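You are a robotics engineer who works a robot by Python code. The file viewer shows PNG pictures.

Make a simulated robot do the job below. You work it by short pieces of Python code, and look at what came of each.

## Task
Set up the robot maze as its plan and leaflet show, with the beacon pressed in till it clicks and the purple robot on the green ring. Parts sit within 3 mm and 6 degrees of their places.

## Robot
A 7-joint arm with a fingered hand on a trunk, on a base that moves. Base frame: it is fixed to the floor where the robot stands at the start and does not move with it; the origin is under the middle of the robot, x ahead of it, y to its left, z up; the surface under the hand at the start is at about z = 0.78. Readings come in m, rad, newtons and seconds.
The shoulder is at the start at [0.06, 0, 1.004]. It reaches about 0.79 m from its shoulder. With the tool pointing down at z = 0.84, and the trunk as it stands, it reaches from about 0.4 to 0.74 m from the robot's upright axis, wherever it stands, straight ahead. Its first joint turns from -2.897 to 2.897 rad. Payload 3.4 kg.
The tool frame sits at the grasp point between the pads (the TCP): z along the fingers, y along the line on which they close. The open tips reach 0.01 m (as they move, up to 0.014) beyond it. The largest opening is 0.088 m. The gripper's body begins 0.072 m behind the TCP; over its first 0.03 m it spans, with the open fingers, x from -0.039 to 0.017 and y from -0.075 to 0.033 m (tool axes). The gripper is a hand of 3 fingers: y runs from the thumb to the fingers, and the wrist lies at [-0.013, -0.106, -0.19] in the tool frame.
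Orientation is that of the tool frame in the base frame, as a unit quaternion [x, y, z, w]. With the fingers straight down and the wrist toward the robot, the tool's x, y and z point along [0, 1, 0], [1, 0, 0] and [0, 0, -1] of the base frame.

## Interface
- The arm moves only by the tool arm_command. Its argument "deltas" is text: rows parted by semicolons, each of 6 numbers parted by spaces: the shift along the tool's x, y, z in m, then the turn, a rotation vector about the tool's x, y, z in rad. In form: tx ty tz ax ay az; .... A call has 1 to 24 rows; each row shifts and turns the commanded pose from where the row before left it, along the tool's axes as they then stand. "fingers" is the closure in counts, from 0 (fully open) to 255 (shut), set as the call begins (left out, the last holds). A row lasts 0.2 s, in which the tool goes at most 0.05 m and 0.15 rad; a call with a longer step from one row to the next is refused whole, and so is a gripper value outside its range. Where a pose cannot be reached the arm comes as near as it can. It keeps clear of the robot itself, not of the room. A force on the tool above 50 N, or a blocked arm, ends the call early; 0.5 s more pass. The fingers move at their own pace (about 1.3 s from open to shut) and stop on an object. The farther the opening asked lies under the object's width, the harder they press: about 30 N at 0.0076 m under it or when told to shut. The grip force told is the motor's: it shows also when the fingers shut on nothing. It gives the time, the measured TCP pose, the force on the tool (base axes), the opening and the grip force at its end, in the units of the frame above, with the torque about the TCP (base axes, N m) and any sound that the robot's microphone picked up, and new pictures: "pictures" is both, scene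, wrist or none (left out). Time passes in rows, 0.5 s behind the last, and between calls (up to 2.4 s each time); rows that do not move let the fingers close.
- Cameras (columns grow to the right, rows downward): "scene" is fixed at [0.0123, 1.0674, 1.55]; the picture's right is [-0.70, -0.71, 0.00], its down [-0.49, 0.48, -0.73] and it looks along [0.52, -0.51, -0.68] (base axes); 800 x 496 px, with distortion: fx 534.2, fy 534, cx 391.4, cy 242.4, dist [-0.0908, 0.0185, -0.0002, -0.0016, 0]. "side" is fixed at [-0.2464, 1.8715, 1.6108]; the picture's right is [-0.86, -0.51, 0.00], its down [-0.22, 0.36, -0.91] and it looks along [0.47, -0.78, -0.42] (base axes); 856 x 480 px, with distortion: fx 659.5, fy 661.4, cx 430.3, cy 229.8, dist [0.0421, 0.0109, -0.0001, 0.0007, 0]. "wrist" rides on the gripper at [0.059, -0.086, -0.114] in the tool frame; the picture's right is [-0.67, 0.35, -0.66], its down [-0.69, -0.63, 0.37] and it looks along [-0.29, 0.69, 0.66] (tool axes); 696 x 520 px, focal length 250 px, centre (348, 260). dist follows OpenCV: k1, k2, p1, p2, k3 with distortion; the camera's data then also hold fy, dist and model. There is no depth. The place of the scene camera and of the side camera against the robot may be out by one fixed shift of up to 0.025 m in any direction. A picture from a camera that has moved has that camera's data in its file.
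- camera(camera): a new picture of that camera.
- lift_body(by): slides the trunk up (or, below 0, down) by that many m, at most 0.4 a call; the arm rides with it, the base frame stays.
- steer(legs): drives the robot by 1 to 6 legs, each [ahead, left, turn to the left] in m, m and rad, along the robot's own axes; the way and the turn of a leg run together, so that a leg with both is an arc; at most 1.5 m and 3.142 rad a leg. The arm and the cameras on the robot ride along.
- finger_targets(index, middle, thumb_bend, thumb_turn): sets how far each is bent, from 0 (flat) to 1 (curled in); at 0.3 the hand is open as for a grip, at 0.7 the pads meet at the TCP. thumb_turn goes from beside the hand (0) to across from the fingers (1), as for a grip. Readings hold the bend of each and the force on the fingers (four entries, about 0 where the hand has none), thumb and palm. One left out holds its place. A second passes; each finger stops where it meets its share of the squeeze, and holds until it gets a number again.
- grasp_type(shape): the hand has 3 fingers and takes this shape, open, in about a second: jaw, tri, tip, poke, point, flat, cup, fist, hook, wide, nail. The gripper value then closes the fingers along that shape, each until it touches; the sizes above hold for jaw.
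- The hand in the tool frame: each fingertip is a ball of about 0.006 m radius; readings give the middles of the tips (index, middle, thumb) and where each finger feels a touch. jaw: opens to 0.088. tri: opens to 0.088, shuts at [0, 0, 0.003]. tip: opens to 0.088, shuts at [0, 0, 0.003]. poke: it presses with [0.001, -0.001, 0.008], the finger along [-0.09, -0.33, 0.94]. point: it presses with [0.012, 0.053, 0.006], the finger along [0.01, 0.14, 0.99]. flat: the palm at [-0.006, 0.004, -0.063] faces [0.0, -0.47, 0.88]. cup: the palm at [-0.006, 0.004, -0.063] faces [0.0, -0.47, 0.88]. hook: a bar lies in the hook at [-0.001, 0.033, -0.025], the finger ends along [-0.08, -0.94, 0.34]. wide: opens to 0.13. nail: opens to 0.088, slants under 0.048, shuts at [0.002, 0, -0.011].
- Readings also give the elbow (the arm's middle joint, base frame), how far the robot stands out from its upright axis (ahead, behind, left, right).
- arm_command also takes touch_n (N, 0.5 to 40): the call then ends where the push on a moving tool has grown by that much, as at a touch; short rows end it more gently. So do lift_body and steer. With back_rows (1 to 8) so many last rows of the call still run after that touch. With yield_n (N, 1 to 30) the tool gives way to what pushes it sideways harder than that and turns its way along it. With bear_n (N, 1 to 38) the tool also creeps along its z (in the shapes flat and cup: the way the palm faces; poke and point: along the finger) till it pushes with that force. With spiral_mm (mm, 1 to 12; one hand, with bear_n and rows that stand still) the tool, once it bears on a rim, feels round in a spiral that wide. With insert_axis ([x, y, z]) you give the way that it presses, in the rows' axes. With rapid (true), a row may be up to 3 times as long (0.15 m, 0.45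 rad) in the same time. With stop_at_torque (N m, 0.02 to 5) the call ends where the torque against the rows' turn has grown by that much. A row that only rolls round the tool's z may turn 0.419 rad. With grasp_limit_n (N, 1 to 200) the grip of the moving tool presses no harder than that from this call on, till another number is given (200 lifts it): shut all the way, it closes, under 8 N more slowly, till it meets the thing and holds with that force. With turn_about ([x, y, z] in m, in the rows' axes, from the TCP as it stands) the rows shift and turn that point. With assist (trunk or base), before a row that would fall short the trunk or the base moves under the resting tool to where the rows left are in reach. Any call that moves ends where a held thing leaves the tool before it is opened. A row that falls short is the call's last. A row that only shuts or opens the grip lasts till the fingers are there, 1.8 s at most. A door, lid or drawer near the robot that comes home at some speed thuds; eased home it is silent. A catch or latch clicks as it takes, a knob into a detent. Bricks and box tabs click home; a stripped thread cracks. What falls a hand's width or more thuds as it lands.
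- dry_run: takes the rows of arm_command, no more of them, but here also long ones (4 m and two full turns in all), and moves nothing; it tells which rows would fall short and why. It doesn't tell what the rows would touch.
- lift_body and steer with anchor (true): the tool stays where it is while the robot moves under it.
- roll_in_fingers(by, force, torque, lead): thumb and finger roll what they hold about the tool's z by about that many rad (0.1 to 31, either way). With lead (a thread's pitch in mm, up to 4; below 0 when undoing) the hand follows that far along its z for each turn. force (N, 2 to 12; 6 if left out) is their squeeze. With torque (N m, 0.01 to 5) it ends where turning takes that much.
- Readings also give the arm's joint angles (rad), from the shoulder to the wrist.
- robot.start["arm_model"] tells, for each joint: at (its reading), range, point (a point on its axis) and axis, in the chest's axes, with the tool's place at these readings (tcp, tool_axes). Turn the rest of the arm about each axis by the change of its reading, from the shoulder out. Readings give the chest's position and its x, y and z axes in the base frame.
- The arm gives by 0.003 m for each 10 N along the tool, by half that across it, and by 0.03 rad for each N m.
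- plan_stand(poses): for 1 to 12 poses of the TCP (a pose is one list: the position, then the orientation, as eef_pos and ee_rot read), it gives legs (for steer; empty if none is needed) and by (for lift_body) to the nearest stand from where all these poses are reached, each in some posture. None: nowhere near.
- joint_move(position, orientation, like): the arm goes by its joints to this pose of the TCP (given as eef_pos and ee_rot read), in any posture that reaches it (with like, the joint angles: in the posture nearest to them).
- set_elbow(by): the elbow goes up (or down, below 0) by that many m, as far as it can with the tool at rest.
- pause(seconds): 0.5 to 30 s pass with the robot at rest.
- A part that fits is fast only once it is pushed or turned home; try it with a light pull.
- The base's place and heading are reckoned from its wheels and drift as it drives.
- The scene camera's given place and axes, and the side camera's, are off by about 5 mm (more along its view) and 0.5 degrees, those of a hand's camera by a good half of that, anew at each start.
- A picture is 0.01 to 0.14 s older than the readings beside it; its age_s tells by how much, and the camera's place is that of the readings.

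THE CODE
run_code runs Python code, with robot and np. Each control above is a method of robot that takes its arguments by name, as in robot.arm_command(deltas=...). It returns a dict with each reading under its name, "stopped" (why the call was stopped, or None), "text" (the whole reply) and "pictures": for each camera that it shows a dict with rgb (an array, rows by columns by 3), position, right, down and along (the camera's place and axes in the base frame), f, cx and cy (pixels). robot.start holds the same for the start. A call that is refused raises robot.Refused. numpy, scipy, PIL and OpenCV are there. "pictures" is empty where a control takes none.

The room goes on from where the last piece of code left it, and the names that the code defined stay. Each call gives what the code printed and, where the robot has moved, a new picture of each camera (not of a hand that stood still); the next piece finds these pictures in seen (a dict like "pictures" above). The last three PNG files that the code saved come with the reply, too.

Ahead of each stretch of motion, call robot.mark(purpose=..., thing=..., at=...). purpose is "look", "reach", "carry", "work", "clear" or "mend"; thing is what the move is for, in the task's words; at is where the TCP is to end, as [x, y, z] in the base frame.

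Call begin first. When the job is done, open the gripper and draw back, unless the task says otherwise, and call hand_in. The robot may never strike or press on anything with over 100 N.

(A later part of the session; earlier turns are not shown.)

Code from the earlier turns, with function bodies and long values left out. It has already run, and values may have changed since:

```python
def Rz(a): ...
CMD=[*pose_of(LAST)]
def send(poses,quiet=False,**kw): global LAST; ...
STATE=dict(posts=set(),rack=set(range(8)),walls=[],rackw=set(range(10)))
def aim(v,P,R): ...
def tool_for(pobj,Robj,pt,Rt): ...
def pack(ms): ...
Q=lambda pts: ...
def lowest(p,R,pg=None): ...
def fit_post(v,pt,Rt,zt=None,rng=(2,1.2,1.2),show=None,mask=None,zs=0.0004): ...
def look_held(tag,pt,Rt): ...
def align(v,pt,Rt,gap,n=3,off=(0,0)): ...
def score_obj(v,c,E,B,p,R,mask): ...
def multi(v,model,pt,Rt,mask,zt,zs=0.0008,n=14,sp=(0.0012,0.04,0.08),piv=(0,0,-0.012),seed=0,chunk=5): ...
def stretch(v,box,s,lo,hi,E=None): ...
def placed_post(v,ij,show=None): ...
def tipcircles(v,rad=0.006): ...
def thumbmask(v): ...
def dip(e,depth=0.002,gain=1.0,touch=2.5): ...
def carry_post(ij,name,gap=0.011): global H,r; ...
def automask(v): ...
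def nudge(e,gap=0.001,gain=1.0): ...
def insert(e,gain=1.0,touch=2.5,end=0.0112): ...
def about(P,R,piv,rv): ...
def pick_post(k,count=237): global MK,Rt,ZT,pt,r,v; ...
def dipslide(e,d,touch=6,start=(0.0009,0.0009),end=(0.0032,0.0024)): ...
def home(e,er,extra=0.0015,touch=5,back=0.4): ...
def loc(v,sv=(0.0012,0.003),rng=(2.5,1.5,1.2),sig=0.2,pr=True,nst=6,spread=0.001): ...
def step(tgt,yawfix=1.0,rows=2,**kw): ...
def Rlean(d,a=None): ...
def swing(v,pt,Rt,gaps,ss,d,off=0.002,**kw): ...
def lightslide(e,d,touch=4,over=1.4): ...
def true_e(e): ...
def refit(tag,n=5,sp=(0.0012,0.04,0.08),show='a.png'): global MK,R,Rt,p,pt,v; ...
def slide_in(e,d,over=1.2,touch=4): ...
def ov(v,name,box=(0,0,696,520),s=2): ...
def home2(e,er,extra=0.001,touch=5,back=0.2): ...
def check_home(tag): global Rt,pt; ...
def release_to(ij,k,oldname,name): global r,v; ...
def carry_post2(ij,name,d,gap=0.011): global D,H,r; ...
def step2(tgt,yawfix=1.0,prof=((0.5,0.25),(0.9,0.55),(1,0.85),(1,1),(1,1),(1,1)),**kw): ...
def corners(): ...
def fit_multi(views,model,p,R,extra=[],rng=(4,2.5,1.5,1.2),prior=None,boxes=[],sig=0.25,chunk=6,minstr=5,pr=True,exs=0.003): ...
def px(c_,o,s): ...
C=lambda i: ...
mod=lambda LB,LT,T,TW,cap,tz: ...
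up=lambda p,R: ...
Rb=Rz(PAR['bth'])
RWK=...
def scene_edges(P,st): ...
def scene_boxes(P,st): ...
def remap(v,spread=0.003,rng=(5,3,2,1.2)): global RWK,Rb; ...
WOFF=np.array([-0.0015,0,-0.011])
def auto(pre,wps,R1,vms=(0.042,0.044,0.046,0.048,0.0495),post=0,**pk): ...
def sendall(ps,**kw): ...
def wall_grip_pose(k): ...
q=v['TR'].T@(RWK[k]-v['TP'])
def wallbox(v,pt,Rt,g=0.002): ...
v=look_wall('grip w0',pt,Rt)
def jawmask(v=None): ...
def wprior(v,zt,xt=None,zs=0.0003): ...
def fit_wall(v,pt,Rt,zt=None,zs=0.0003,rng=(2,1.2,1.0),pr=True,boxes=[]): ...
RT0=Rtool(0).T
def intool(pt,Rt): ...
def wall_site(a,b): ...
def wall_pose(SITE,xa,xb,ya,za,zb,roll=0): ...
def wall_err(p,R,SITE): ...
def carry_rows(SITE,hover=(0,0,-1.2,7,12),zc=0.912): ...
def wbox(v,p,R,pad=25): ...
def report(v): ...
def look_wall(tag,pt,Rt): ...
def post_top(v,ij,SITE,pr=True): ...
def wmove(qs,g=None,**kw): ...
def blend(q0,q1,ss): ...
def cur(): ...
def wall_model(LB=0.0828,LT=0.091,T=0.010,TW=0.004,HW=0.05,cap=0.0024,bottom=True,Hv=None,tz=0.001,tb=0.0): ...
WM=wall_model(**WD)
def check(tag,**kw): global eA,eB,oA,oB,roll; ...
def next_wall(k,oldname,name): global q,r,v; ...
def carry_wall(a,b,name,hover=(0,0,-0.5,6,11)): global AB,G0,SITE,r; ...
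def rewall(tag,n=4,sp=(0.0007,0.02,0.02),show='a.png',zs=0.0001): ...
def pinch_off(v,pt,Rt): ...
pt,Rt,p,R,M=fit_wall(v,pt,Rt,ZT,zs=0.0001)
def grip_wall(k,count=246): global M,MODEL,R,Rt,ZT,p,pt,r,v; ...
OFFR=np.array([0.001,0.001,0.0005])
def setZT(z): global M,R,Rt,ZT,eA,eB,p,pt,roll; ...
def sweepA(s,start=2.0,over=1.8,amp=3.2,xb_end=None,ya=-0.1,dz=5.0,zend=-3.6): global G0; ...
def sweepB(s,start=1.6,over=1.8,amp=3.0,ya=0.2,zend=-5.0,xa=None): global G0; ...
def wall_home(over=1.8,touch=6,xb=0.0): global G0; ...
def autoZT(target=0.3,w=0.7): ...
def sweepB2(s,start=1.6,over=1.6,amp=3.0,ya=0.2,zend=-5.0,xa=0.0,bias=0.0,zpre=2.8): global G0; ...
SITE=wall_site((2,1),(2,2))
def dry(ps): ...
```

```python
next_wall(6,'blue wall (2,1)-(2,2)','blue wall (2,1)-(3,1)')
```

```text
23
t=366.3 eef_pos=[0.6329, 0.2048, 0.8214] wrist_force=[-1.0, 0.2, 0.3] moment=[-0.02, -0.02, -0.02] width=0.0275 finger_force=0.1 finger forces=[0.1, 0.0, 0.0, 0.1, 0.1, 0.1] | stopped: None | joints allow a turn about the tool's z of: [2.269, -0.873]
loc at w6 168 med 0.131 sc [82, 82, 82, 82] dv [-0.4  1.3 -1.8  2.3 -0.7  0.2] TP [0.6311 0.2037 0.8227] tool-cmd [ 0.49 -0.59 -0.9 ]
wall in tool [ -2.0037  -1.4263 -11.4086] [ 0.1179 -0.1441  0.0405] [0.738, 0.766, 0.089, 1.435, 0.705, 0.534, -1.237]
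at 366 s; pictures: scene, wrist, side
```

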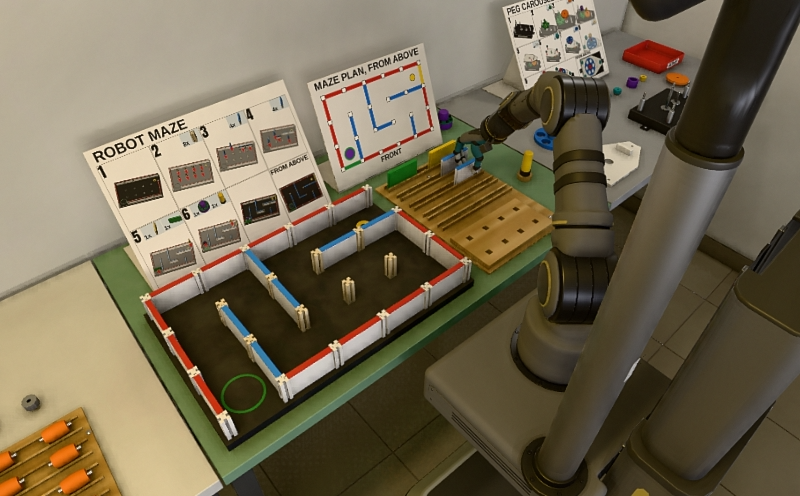

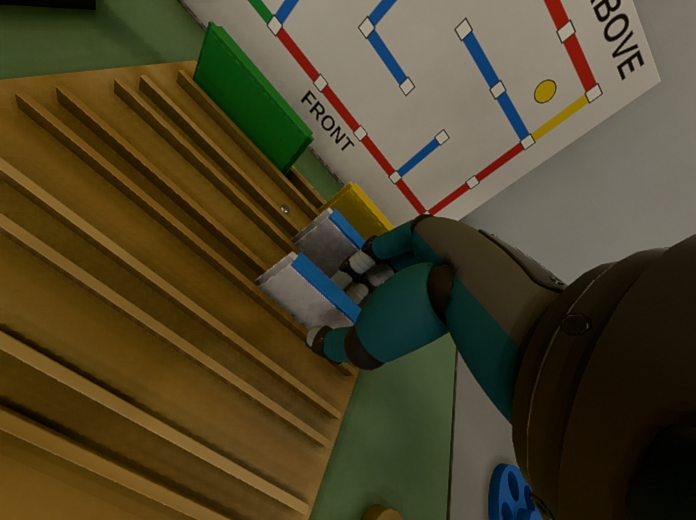

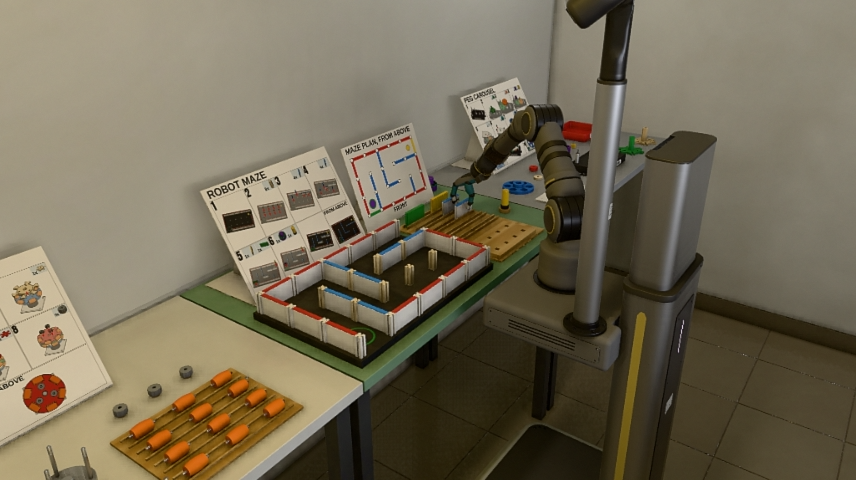

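```python
grip_wall(6,245)
Rt=RT0@Rz(np.radians(-2.7)); pt[1]=-0.0008
SITE=wall_site((2,1),(3,1)); ps=carry_rows(SITE,(0,0,-1.0,6,11)); print(len(ps)); t=dry(ps)
# also home pose
ph=aim(v,*tool_for(*wall_pose(SITE,0,0,0,-49,-49),pt,Rt)); t=dry([ps[-1],ph])
```

```text
t=368.6 eef_pos=[0.633, 0.2049, 0.8213] wrist_force=[-0.3, -0.3, -0.2] moment=[0.0, -0.02, 0.01] width=0.0063 finger_force=14.5 finger forces=[8.2, 6.1, 0.0, 0.2, 14.3, 0.0] | stopped: None | mean force: [-0.07, 0.12, -0.25] / touch: [[0.0047, 0.0063, 0.0021], [-0.0091, 0.0052, 0.0029], [0.0004, -0.0046, 0.0023]] / joints allow a turn about the tool's z of: [2.269, -0.873]
[[0.0058, 0.0082, 0.0031], [-0.0089, 0.0081, 0.0032], [-0.0001, -0.0075, 0.0022]]
loc grip w6 138 med 0.107 sc [79, 79, 78, 78] dv [-0.8  1.4 -1.9  2.5  0.8  0.4] TP [0.631  0.2038 0.8226] tool-cmd [ 0.73 -0.94 -1.05]
in tool mm [ -2.09  -1.34 -11.56] rel rot deg [-0.07  0.2  -0.04]
22
every row is in reach
fingertips at the last pose, as now bent (base frame): [[0.548, 0.726, 0.889], [0.548, 0.712, 0.89], [0.531, 0.722, 0.89]]
every row is in reach
fingertips at the last pose, as now bent (base frame): [[0.549, 0.725, 0.832], [0.548, 0.711, 0.832], [0.531, 0.721, 0.833]]
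at 369 s; pictures: scene, wrist, side
```

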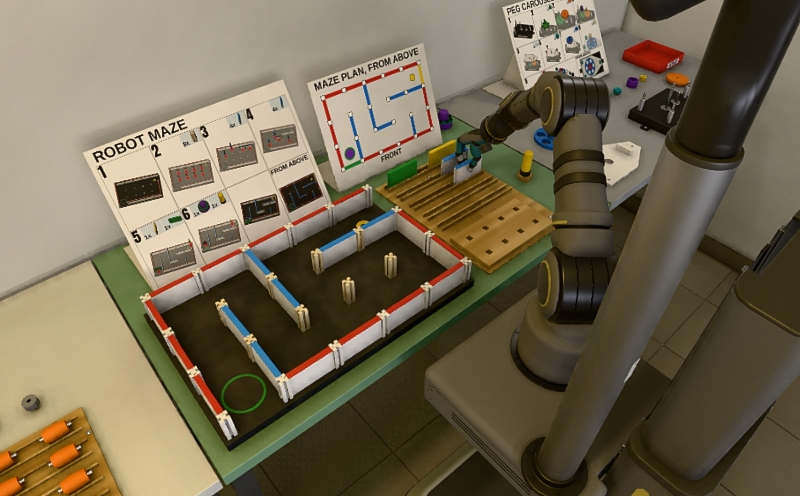

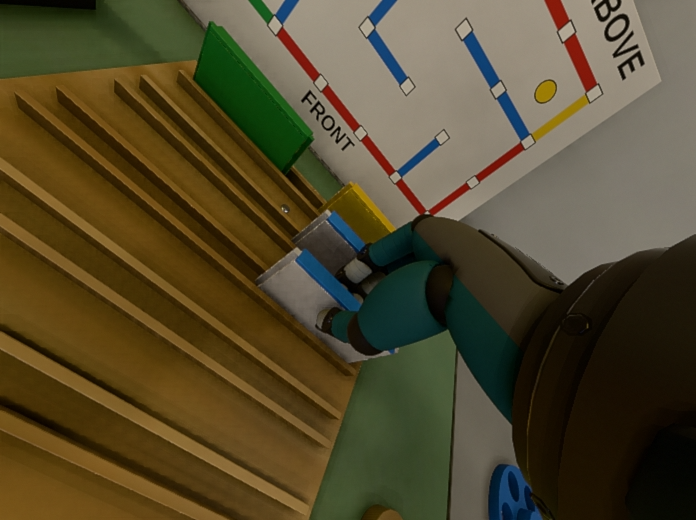

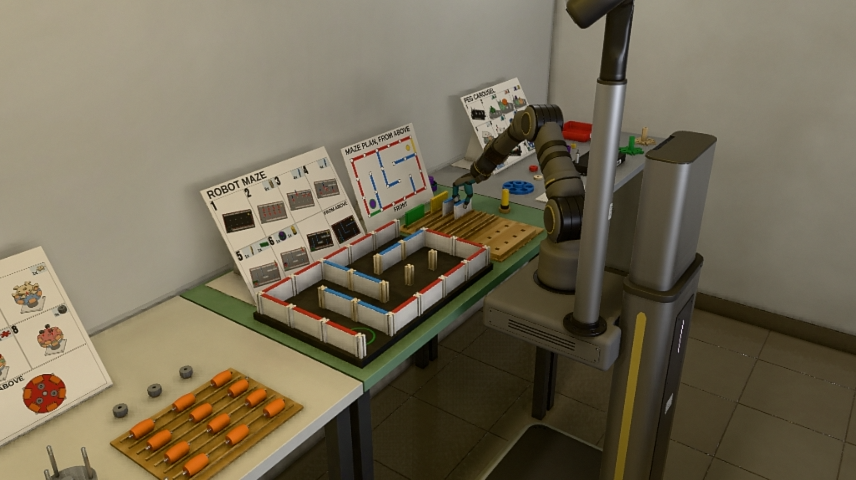

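```python
carry_wall((2,1),(3,1),'blue wall (2,1)-(3,1)',hover=(0,0,-1.0,6,11)); autoZT()
```

```text
22
t=374.6 eef_pos=[0.5414, 0.7225, 0.8932] wrist_force=[1.1, 0.6, -0.1] moment=[0.0, 0.0, 0.0] width=0.0063 finger_force=10.5 finger forces=[5.3, 4.6, 0.0, 0.0, 9.9, 0.0] | stopped: None | touch: [[0.0056, 0.0052, 0.0018], [-0.0086, 0.0053, 0.0031], [0.0011, -0.0057, 0.0019]] / joints allow a turn about the tool's z of: [2.793, -0.349]
[[0.0058, 0.0082, 0.0031], [-0.0096, 0.008, 0.0033], [0.0008, -0.0092, 0.0022]] [-0.066, 0.129, 0.693, 2.18, -1.0, 0.6, 1.438]
loc hover blue wall (2,1)-(3,1) 245 med 0.087 sc [156, 156, 156, 85] dv [ 0.4  0.6 -2.5  0.2 -1.1  1.2] TP [0.5396 0.7219 0.8912] tool-cmd [ 2.42  1.8  -0.64]
scores [64.5, 64.5, 64.5, 64.5, 64.5, 64.5]
free in tool mm [ -3.15   0.39 -11.14] rel rot deg [ 0.42  0.84 -3.53]
fit n 113 med 0.160 sd [0.08 0.06 0.09 1.94 1.45 1.38] extra []
in tool mm [ -3.04   0.03 -11.68] rel rot deg [ 0.51  0.72 -3.33]
A [1.74 1.5  6.84] B [ 1.03  1.59 10.82] roll deg 1.28
post (2, 1) n 60 top [-0.32  0.28  0.  ] rot [ 0.1 -0.   0. ]
post (3, 1) n 60 top [ 0.24 -0.14 -0.03] rot [0.1 0.4 0.4]
if free: A [0.98 1.98 6.54] B [ 1.27  2.11 11.28] roll deg 0.55
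A [0.96 1.85 7.91] B [ 0.86  1.92 11.66] roll deg 1.10
ZT -11.78 -> -12.8 pinch -0.6 -> 0.03
at 375 s; pictures: scene, wrist, side, a.png
```

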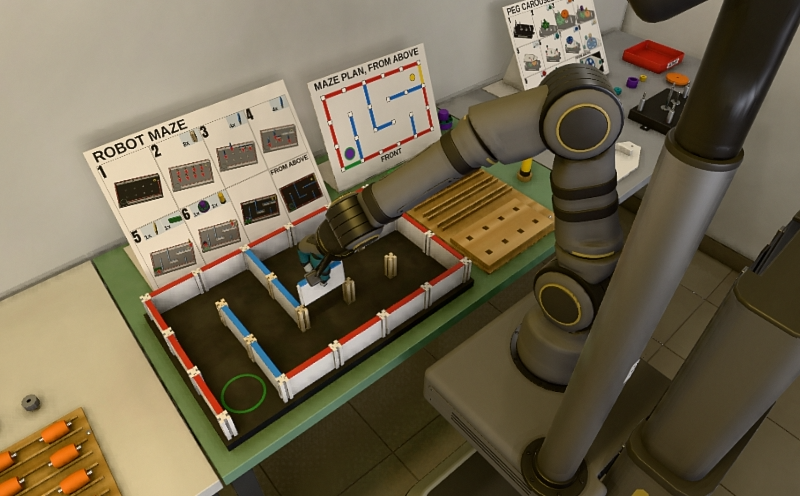

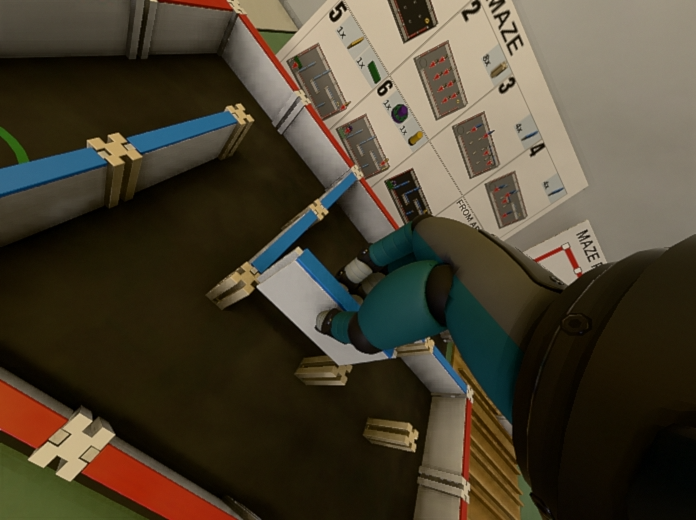

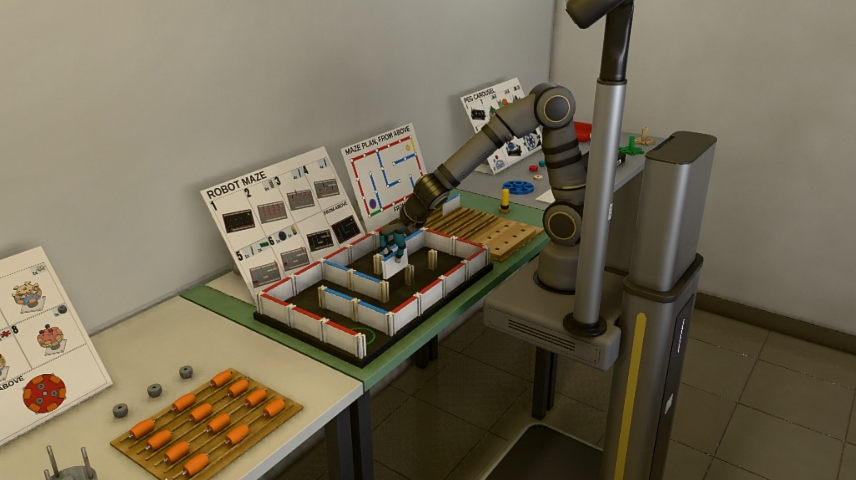

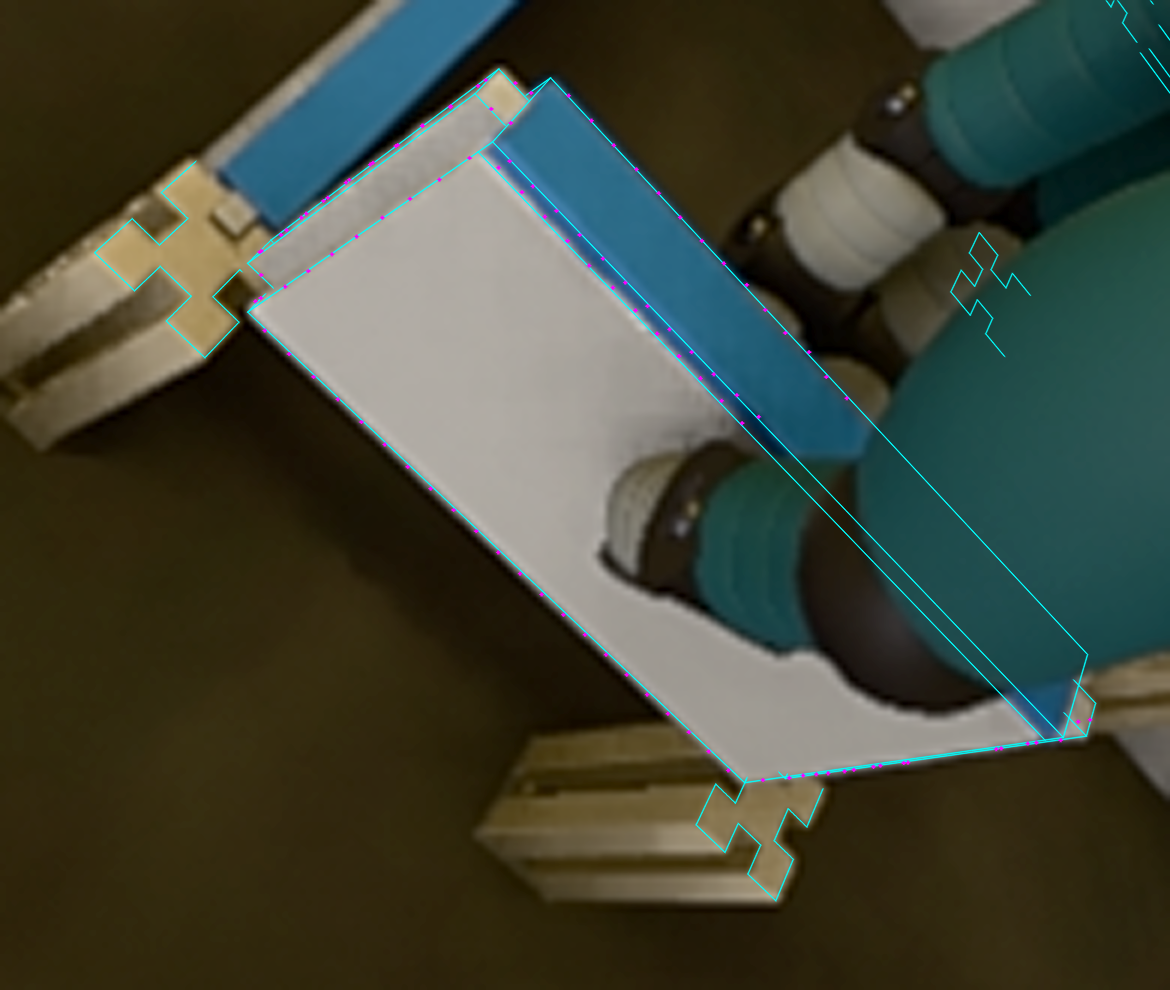

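```python
setZT(-0.0124)
robot.mark(purpose='work',thing='blue wall (2,1)-(3,1)',at=(SITE[0]-[0,0,0.012]).tolist())
r=sweepA(-1,start=2.0,amp=2.8,over=1.5,ya=-0.6,dz=6.0,xb_end=0.8)
check('A w6',n=6,sp=(0.001,0.02,0.04))
```

```text
A [1.28 1.73 7.5 ] B [ 0.91  1.81 11.29] roll deg 1.15
t=377.2 eef_pos=[0.5373, 0.7208, 0.882] wrist_force=[-0.3, 0.5, 0.2] moment=[0.0, -0.01, 0.02] width=0.0066 finger_force=13.3 finger forces=[6.3, 5.3, 0.1, 0.0, 11.7, 0.1] | stopped: None | mean force: [-0.11, 0.27, -0.67] / touch: [[0.0049, 0.0052, 0.0029], [-0.0091, 0.0045, 0.0026], [0.0004, -0.0052, 0.0022]] / joints allow a turn about the tool's z of: [2.793, -0.349]
loc A w6 237 med 0.090 sc [147, 147, 147, 147] dv [-1.5  0.8 -1.4  0.3  0.5  0.2] TP [0.5369 0.7203 0.8819] tool-cmd [1.01 1.48 0.13]
scores [62.9, 62.9, 62.9, 62.9, 62.9, 62.9]
free in tool mm [ -2.52   0.25 -11.39] rel rot deg [-0.57  0.55 -3.93]
fit n 112 med 0.169 sd [0.08 0.06 0.09 1.94 1.46 1.45] extra []
in tool mm [ -2.37  -0.35 -12.26] rel rot deg [-0.35  0.35 -3.59]
A [-0.84 -1.45 -3.67] B [-1.17 -1.12  4.08] roll deg 0.46
post (2, 1) n 62 top [-0.65  0.26 -0.  ] rot [ 0.1 -0.4  0. ]
post (3, 1) n 50 top [ 0.22 -0.33 -0.04] rot [ 0.4  0.3 -0.1]
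if free: A [-1.42 -1.14 -2.94] B [-1.   -0.92  3.3 ] roll deg 0.72
at 377 s; pictures: scene, wrist, side, a.png
```

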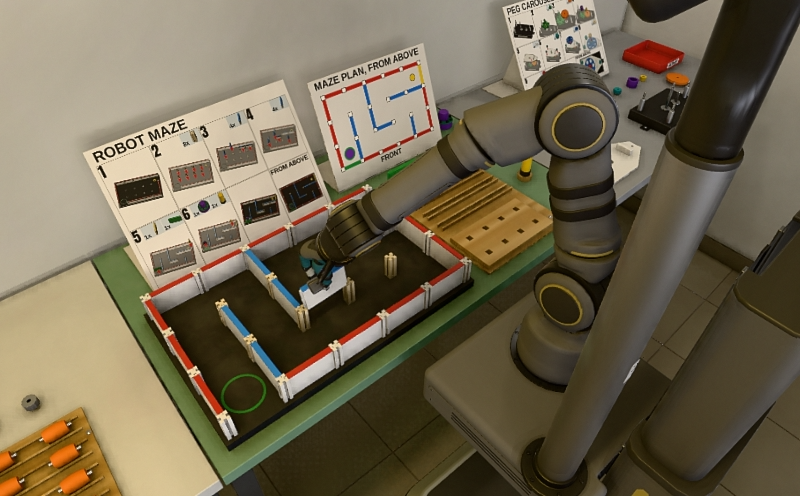

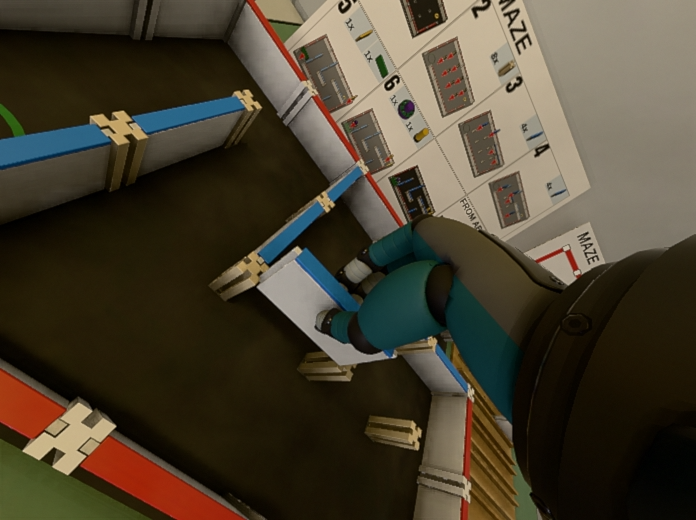

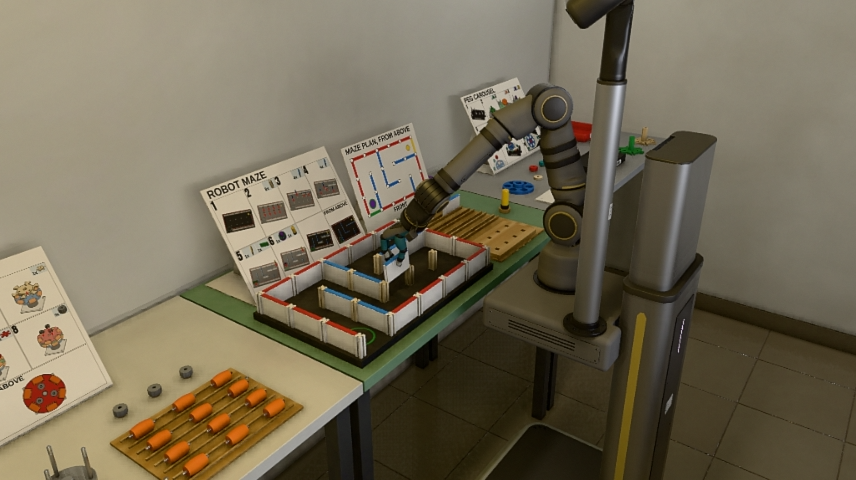

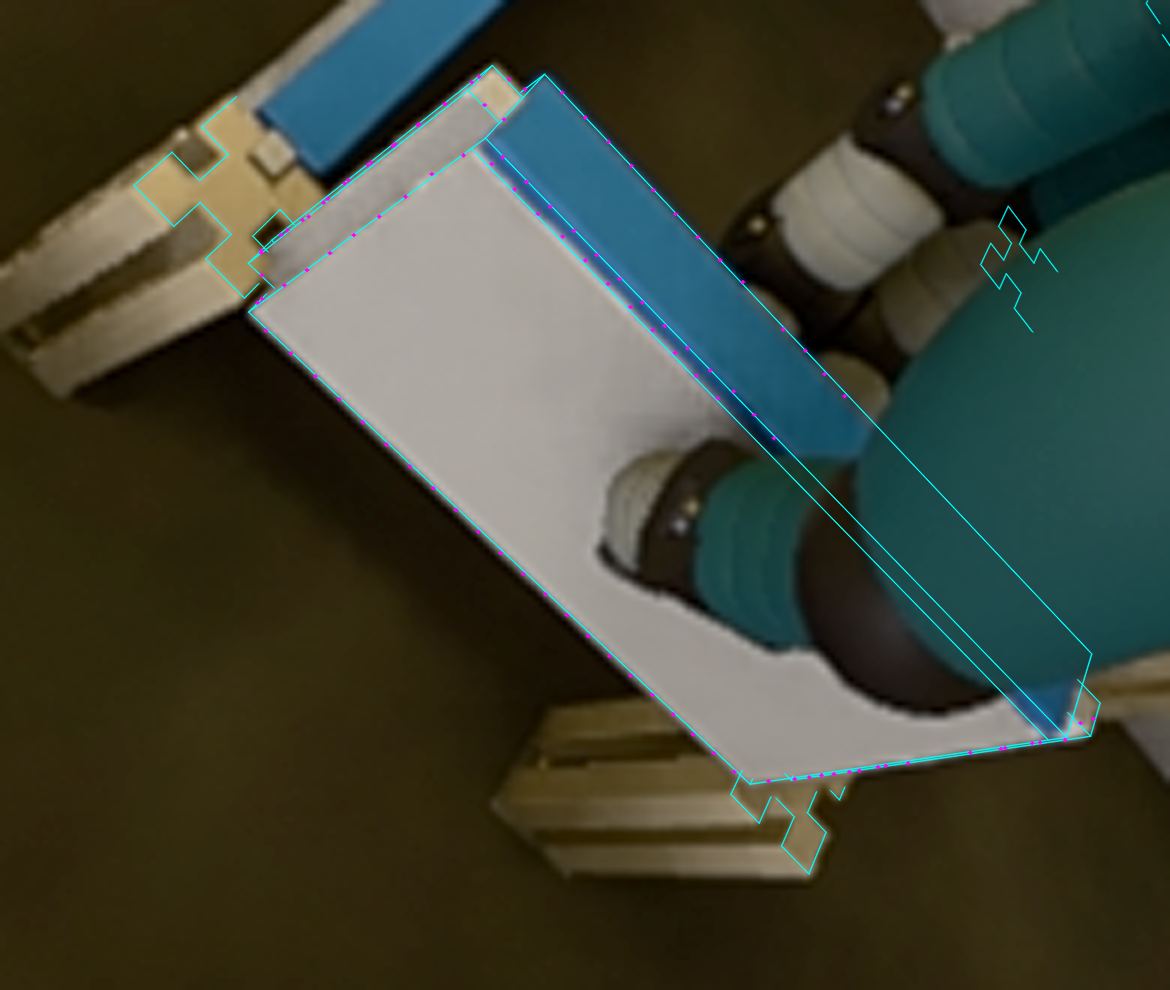

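```python
r=sweepB2(+1,start=1.5,amp=2.6,ya=0.3,xa=-0.4,bias=0.0)
check('B w6',n=6,sp=(0.001,0.02,0.04))
```

```text
t=379.8 eef_pos=[0.5383, 0.72, 0.8753] wrist_force=[0.5, 0.1, -0.8] moment=[-0.01, 0.0, 0.02] width=0.0066 finger_force=12.9 finger forces=[6.3, 4.9, 0.0, 0.0, 11.0, 0.0] | stopped: None | mean force: [-0.04, -0.13, -0.44] / touch: [[0.005, 0.0058, 0.0032], [-0.0109, 0.0039, 0.0025], [-0.0001, -0.0047, 0.0019]] / joints allow a turn about the tool's z of: [2.967, -0.349]
loc B w6 234 med 0.107 sc [144, 144, 144, 144] dv [-1.2  0.3 -1.6 -1.   0.2  0.3] TP [0.5374 0.7196 0.8761] tool-cmd [0.77 0.82 1.37]
scores [64.9, 64.9, 64.9, 64.9, 64.9, 64.9]
free in tool mm [ -2.9    0.54 -11.1 ] rel rot deg [-0.47  0.9  -5.35]
fit n 119 med 0.199 sd [0.08 0.06 0.09 2.25 1.46 1.64] extra []
in tool mm [ -2.78  -0.3  -12.25] rel rot deg [-0.15  0.6  -4.9 ]
A [ 0.37 -0.79 -7.64] B [-0.29 -0.71 -3.86] roll deg -0.13
post (2, 1) n 68 top [-0.3   0.25 -0.01] rot [ 0.1  0.1 -0.1]
post (3, 1) n 53 top [ 0.25 -0.51 -0.03] rot [ 0.6  0.4 -0. ]
if free: A [-0.54 -0.56 -7.8 ] B [ 0.88 -0.46 -3.7 ] roll deg -0.38
at 380 s; pictures: scene, wrist, side, a.png
```

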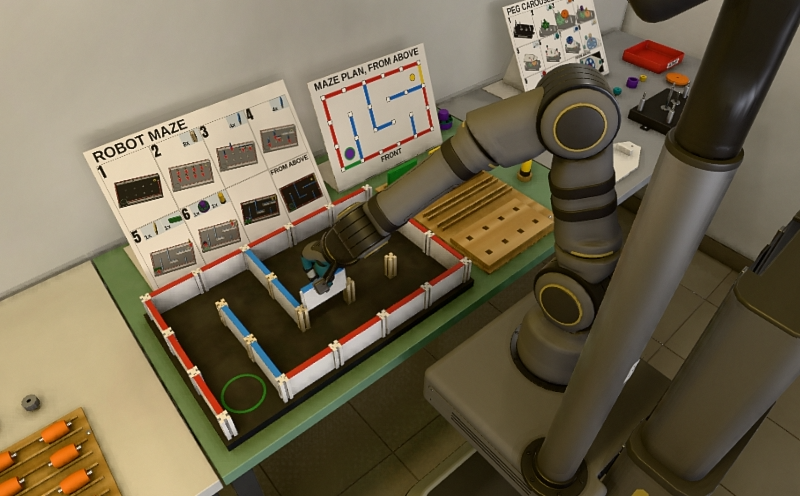

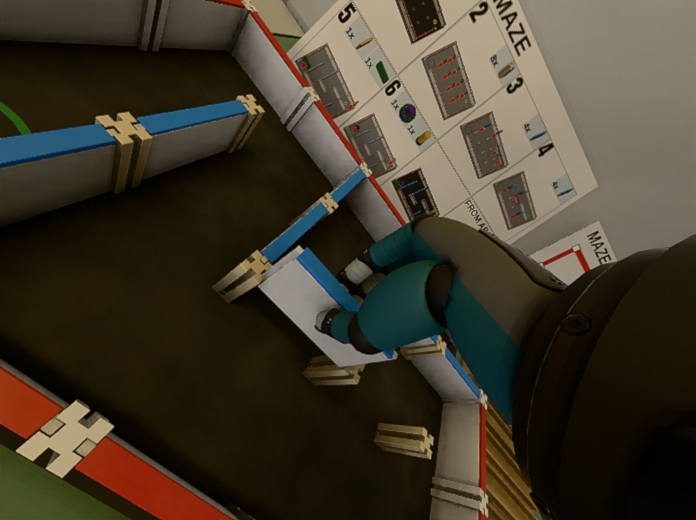

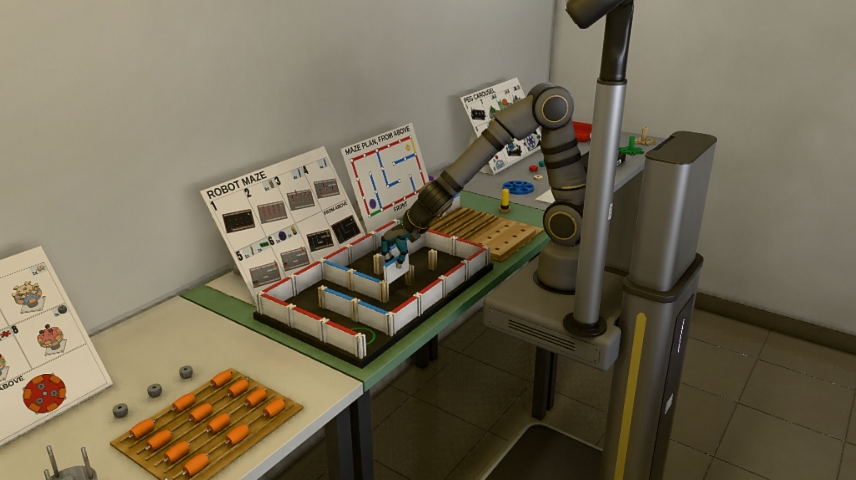

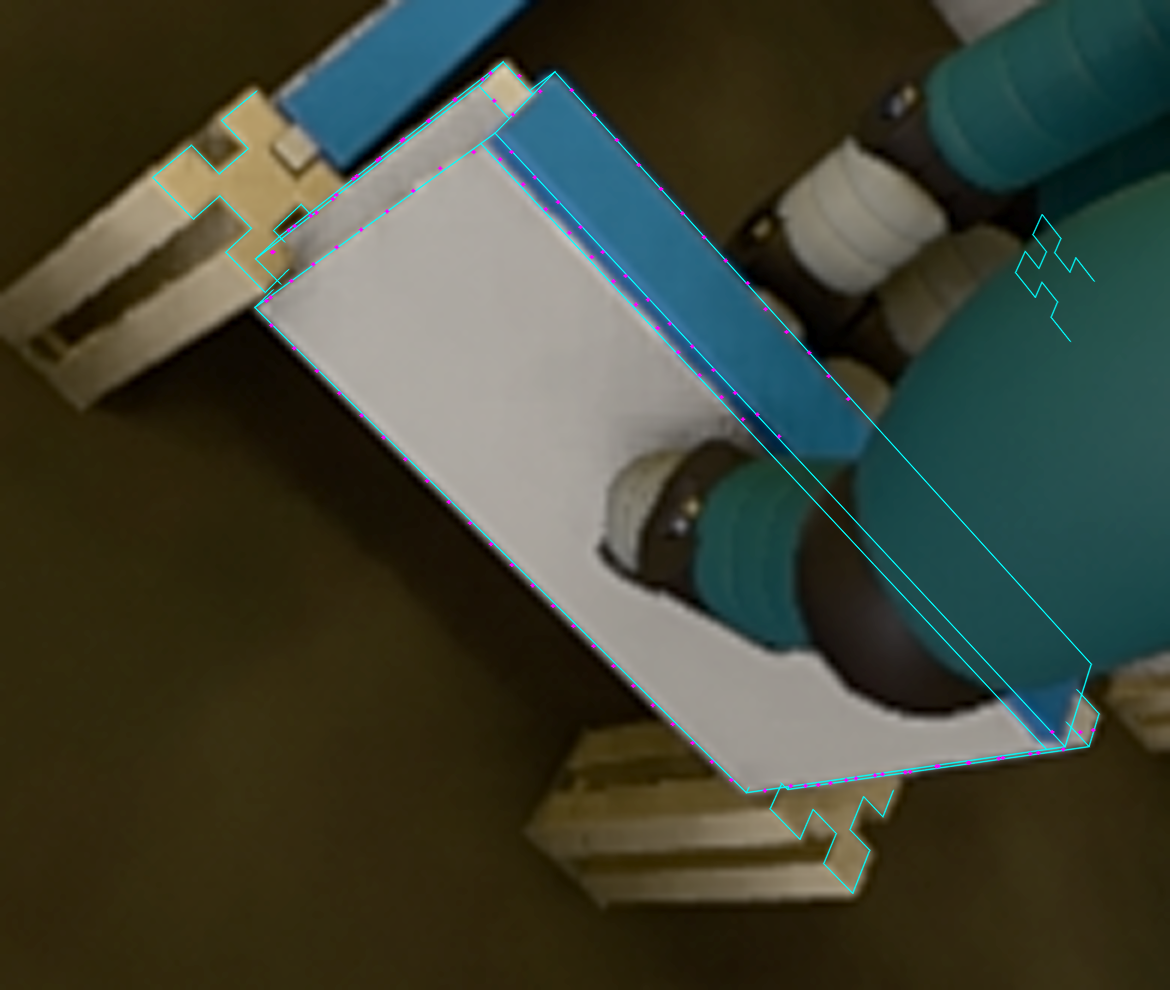

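```python
r=wall_home(over=1.5,xb=0.0)
check('home w6',n=6,sp=(0.001,0.02,0.04))
```

```text
t=382.4 eef_pos=[0.5405, 0.7207, 0.8337] wrist_force=[0.3, 0.7, 5.7] moment=[0.01, -0.04, 0.02] width=0.0071 finger_force=14.1 finger forces=[7.7, 5.4, 0.0, 0.1, 13.3, 0.0] | stopped: None | mean force: [-0.34, -0.5, 4.02] / touch: [[0.0043, 0.0055, 0.0026], [-0.0099, 0.0052, 0.0026], [-0.0002, -0.0048, 0.002]] / joints allow a turn about the tool's z of: [3.142, -6.283]
loc home w6 190 med 0.096 sc [115, 115, 115, 115] dv [-0.5  0.4 -1.2 -0.5 -0.2 -0.3] TP [0.5372 0.7199 0.8338] tool-cmd [0.64 1.98 2.67]
scores [49.0, 49.0, 49.0, 29.5, 29.5, 29.1]
free in tool mm [ -2.72   0.74 -11.62] rel rot deg [-0.97  0.44 -4.38]
fit n 100 med 0.151 sd [0.08 0.06 0.09 2.28 1.6  1.76] extra []
in tool mm [ -2.59   0.22 -12.36] rel rot deg [-0.88  0.25 -4.15]
A [ -0.07   0.79 -48.52] B [  1.36   0.8  -47.68] roll deg -0.46
post (2, 1) n 76 top [-0.26  0.81  0.01] rot [-0.3 -0.1  1.3]
post (3, 1) n 59 top [ 0.53 -0.29 -0.02] rot [ 0.4  0.5 -0.7]
if free: A [ -0.31   1.16 -48.07] B [ -0.04   1.16 -48.37] roll deg -0.07
at 382 s; pictures: scene, wrist, side, a.png
```

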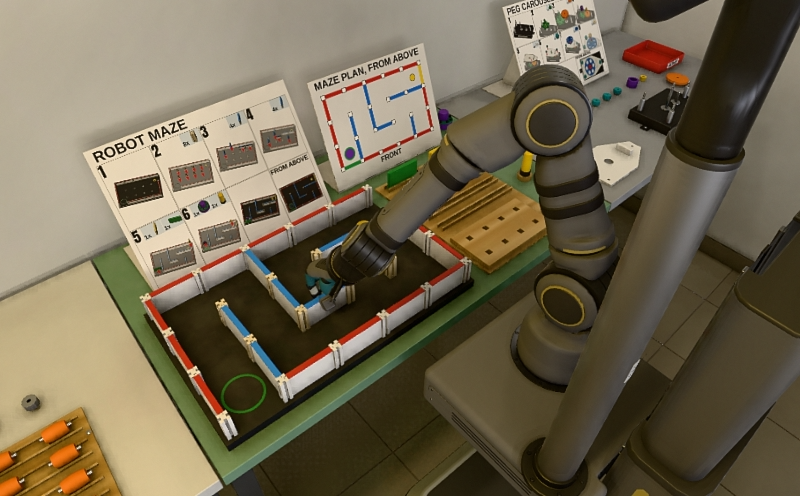

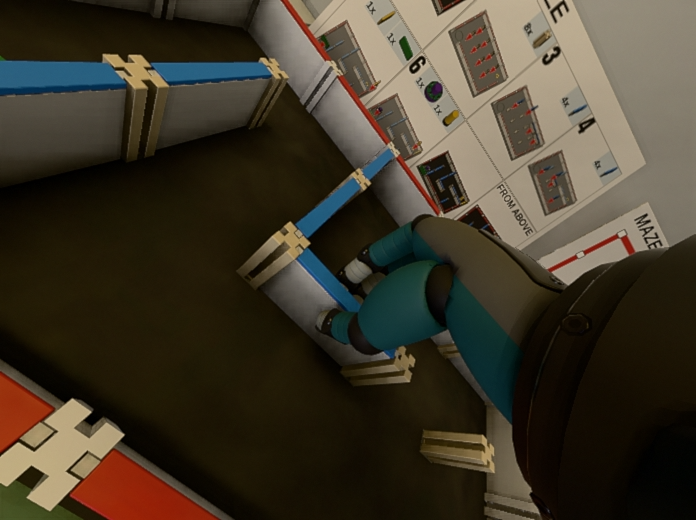

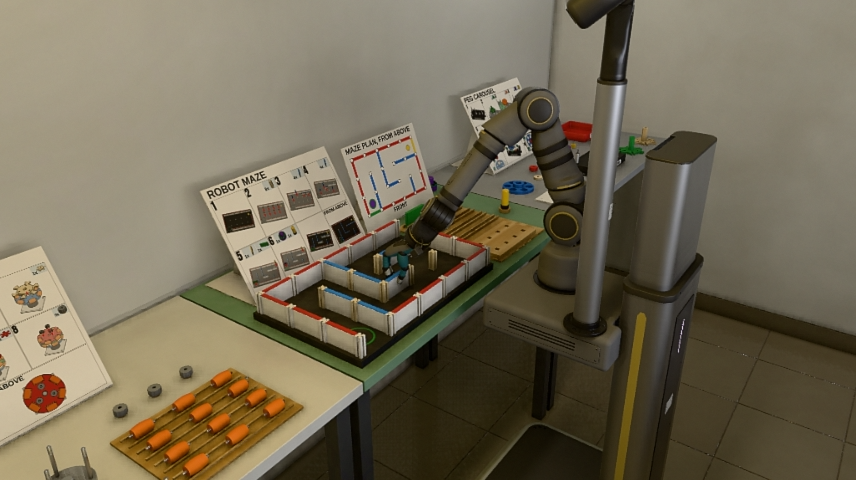

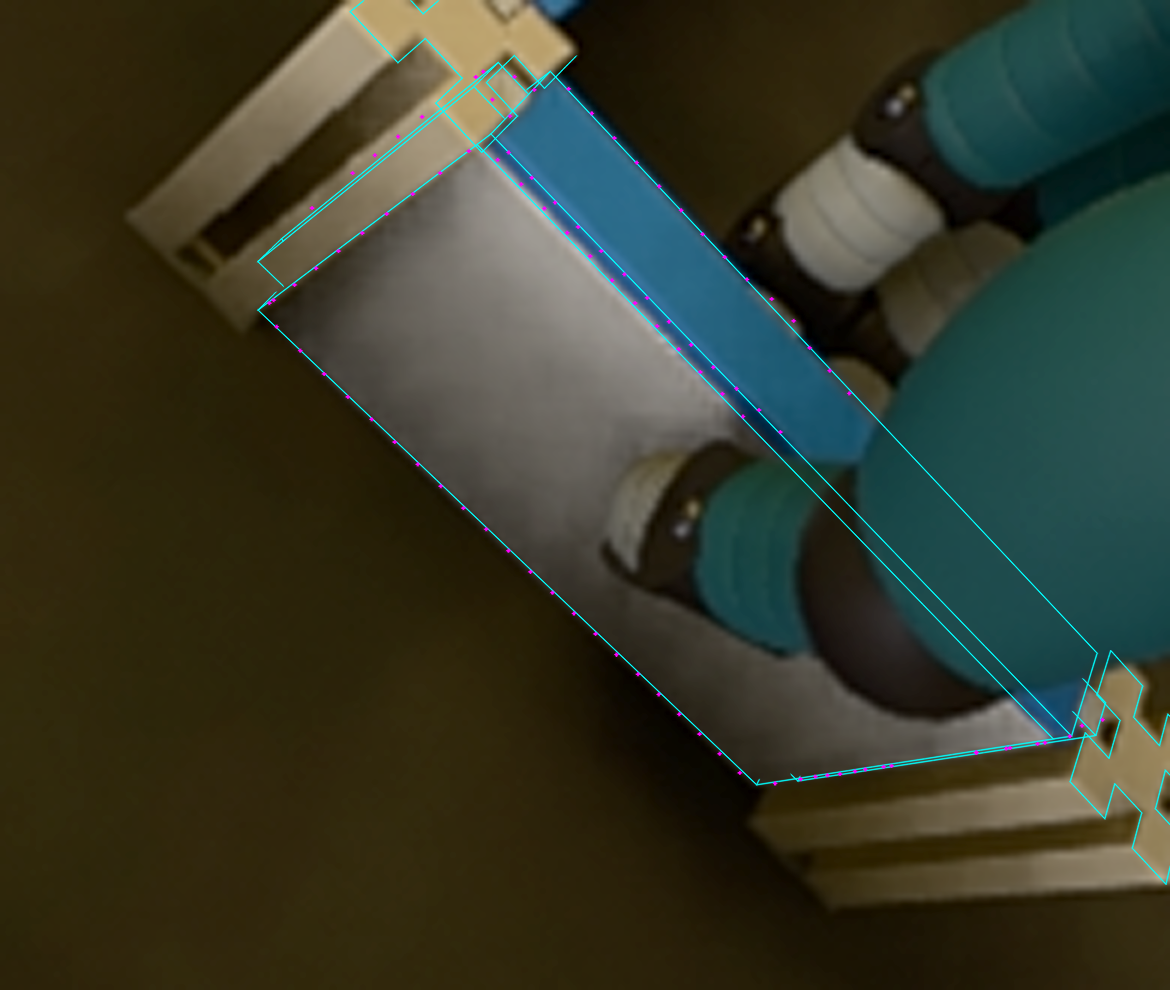

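```python
def next_rows(k,zc=0.888):
    P1,R1=CMD[0].copy(),CMD[1].copy()
    Pg,Rg=wall_grip_pose(k); Pc,Rc=Pg+OFFR,Rg.copy()
    L=np.linalg.norm((Pc-P1)[:2]); tot=L+0.055+0.068
    return auto([(P1,R1)],[np.r_[P1[:2],zc],np.r_[Pc[:2],zc],Pc],Rc,round_=0.025,rot_span=(0.04/tot,1-0.06/tot),wmax=0.145)
t=dry(next_rows(7)); print(r['joint angles'],OFFR,RWK[7],RWK[8],RWK[9])
if 'every row is in reach' in t: next_wall(7,'blue wall (2,1)-(3,1)','blue wall (4,0)-(4,1)')
```

```text
every row is in reach
fingertips at the last pose, as now bent (base frame): [[0.687, 0.207, 0.82], [0.685, 0.192, 0.82], [0.669, 0.204, 0.821]]
[-0.141, 0.258, 0.586, 2.283, -1.487, 0.478, 1.906] [0.001  0.001  0.0005] [0.6743 0.198  0.8341] [0.7299 0.3234 0.8341] [0.7192 0.1943 0.8341]
22
t=389.6 eef_pos=[0.6771, 0.2028, 0.8229] wrist_force=[0.1, 0.4, -0.3] moment=[-0.01, -0.01, -0.01] width=0.0273 finger_force=0.0 finger forces=[0.0, 0.0, 0.1, 0.0, 0.0, 0.0] | stopped: None | joints allow a turn about the tool's z of: [1.745, -0.524]
loc at w7 140 med 0.145 sc [68, 67, 67, 67] dv [-1.2  0.4 -1.9 -6.4 -2.3 -2.1] TP [0.675  0.2011 0.8243] tool-cmd [-0.47  0.57  0.71]
wall in tool [-3.1425 -0.458  -9.7784] [-0.1941  0.3734  0.0179] [0.881, 0.946, 0.442, 1.196, 0.101, 0.539, -0.791]
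at 390 s; pictures: scene, wrist, side
```

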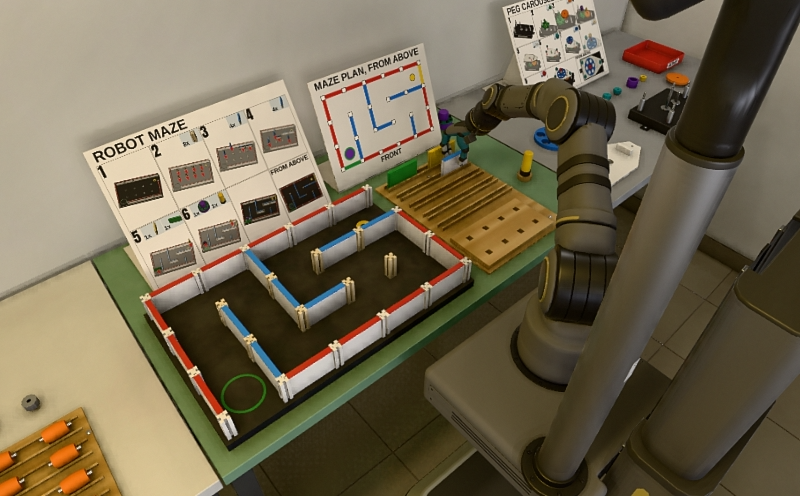

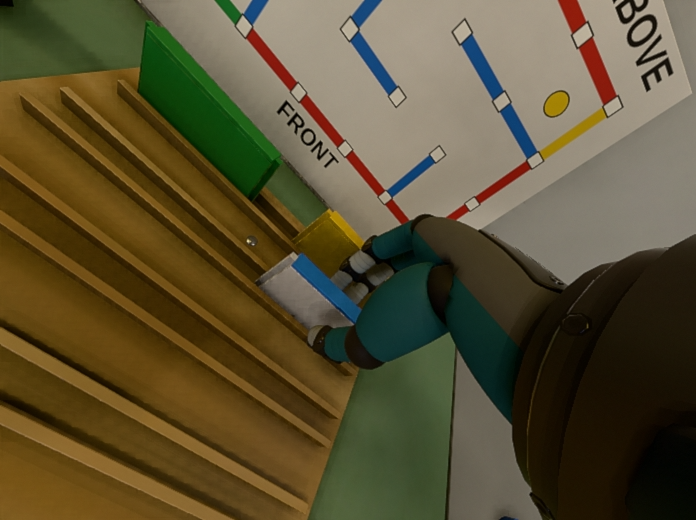

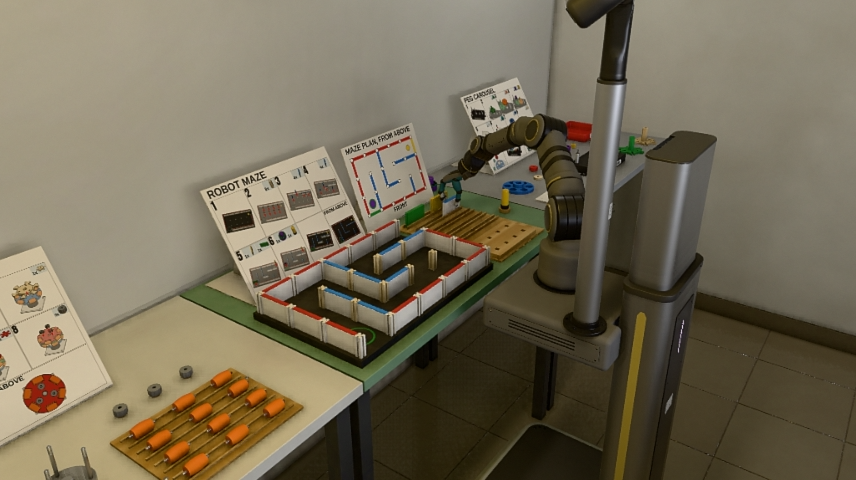

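```python
assert abs(q[1])<0.005
CMD[0]=CMD[0].copy()
k=7
d=v['TR']@np.array([(q[0]+0.0025)*0.8,(q[1]+0.001)*0.8,0.0015]); z0=q[2]-0.0015
r=send([(CMD[0]+d,CMD[1])]*4,fingers=245); print(r['fingertips'])
STATE['rackw'].discard(k)
pt,Rt=WOFF*[1,0,0]+[0,0,z0],v['TR'].T@Rb
v=look_wall('grip w%d'%k,pt,Rt)
pt=v['TR'].T@(RWK[k]-v['TP']); Rt=v['TR'].T@Rb; intool(pt,Rt); ZT=(pt[2]+z0)/2-0.0003
MODEL=WM; pt=np.array([pt[0],-0.0008,ZT]); Rt=RT0@Rz(np.radians(-2.7))
SITE=wall_site((4,0),(4,1)); ps=carry_rows(SITE,(0,0,-1.0,6,11)); print(len(ps)); t=dry(ps)
ph=aim(v,*tool_for(*wall_pose(SITE,0,0,0,-49,-49),pt,Rt)); t=dry(ps[1::2]+[ps[-1],ph])
```

```text
t=391.1 eef_pos=[0.678, 0.2027, 0.8219] wrist_force=[0.0, -1.1, 0.0] moment=[-0.01, 0.02, 0.02] width=0.0074 finger_force=20.9 finger forces=[2.3, 2.0, 0.1, 0.0, 4.3, 0.1] | stopped: None | mean force: [0.02, 0.12, 0.13] / touch: [[0.005, 0.0049, 0.0028], [-0.0089, 0.0046, 0.0024], [0.0001, -0.0048, 0.0025]] / joints allow a turn about the tool's z of: [1.745, -0.524]
[[0.0049, 0.0103, 0.0036], [-0.0091, 0.0092, 0.0026], [-0.0002, -0.0099, 0.0021]]
loc grip w7 108 med 0.118 sc [62, 62, 62, 62] dv [-0.9  3.8 -0.4  4.3  6.8  4.4] TP [0.6755 0.2013 0.8209] tool-cmd [-0.33  1.3  -1.22]
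in tool mm [ -3.35  -0.81 -13.22] rel rot deg [ 0.09  0.42 -0.18]
20
every row is in reach
fingertips at the last pose, as now bent (base frame): [[0.468, 0.583, 0.888], [0.482, 0.581, 0.889], [0.472, 0.563, 0.89]]
every row is in reach
fingertips at the last pose, as now bent (base frame): [[0.469, 0.582, 0.831], [0.483, 0.581, 0.831], [0.473, 0.563, 0.832]]
at 391 s; pictures: scene, wrist, side
```

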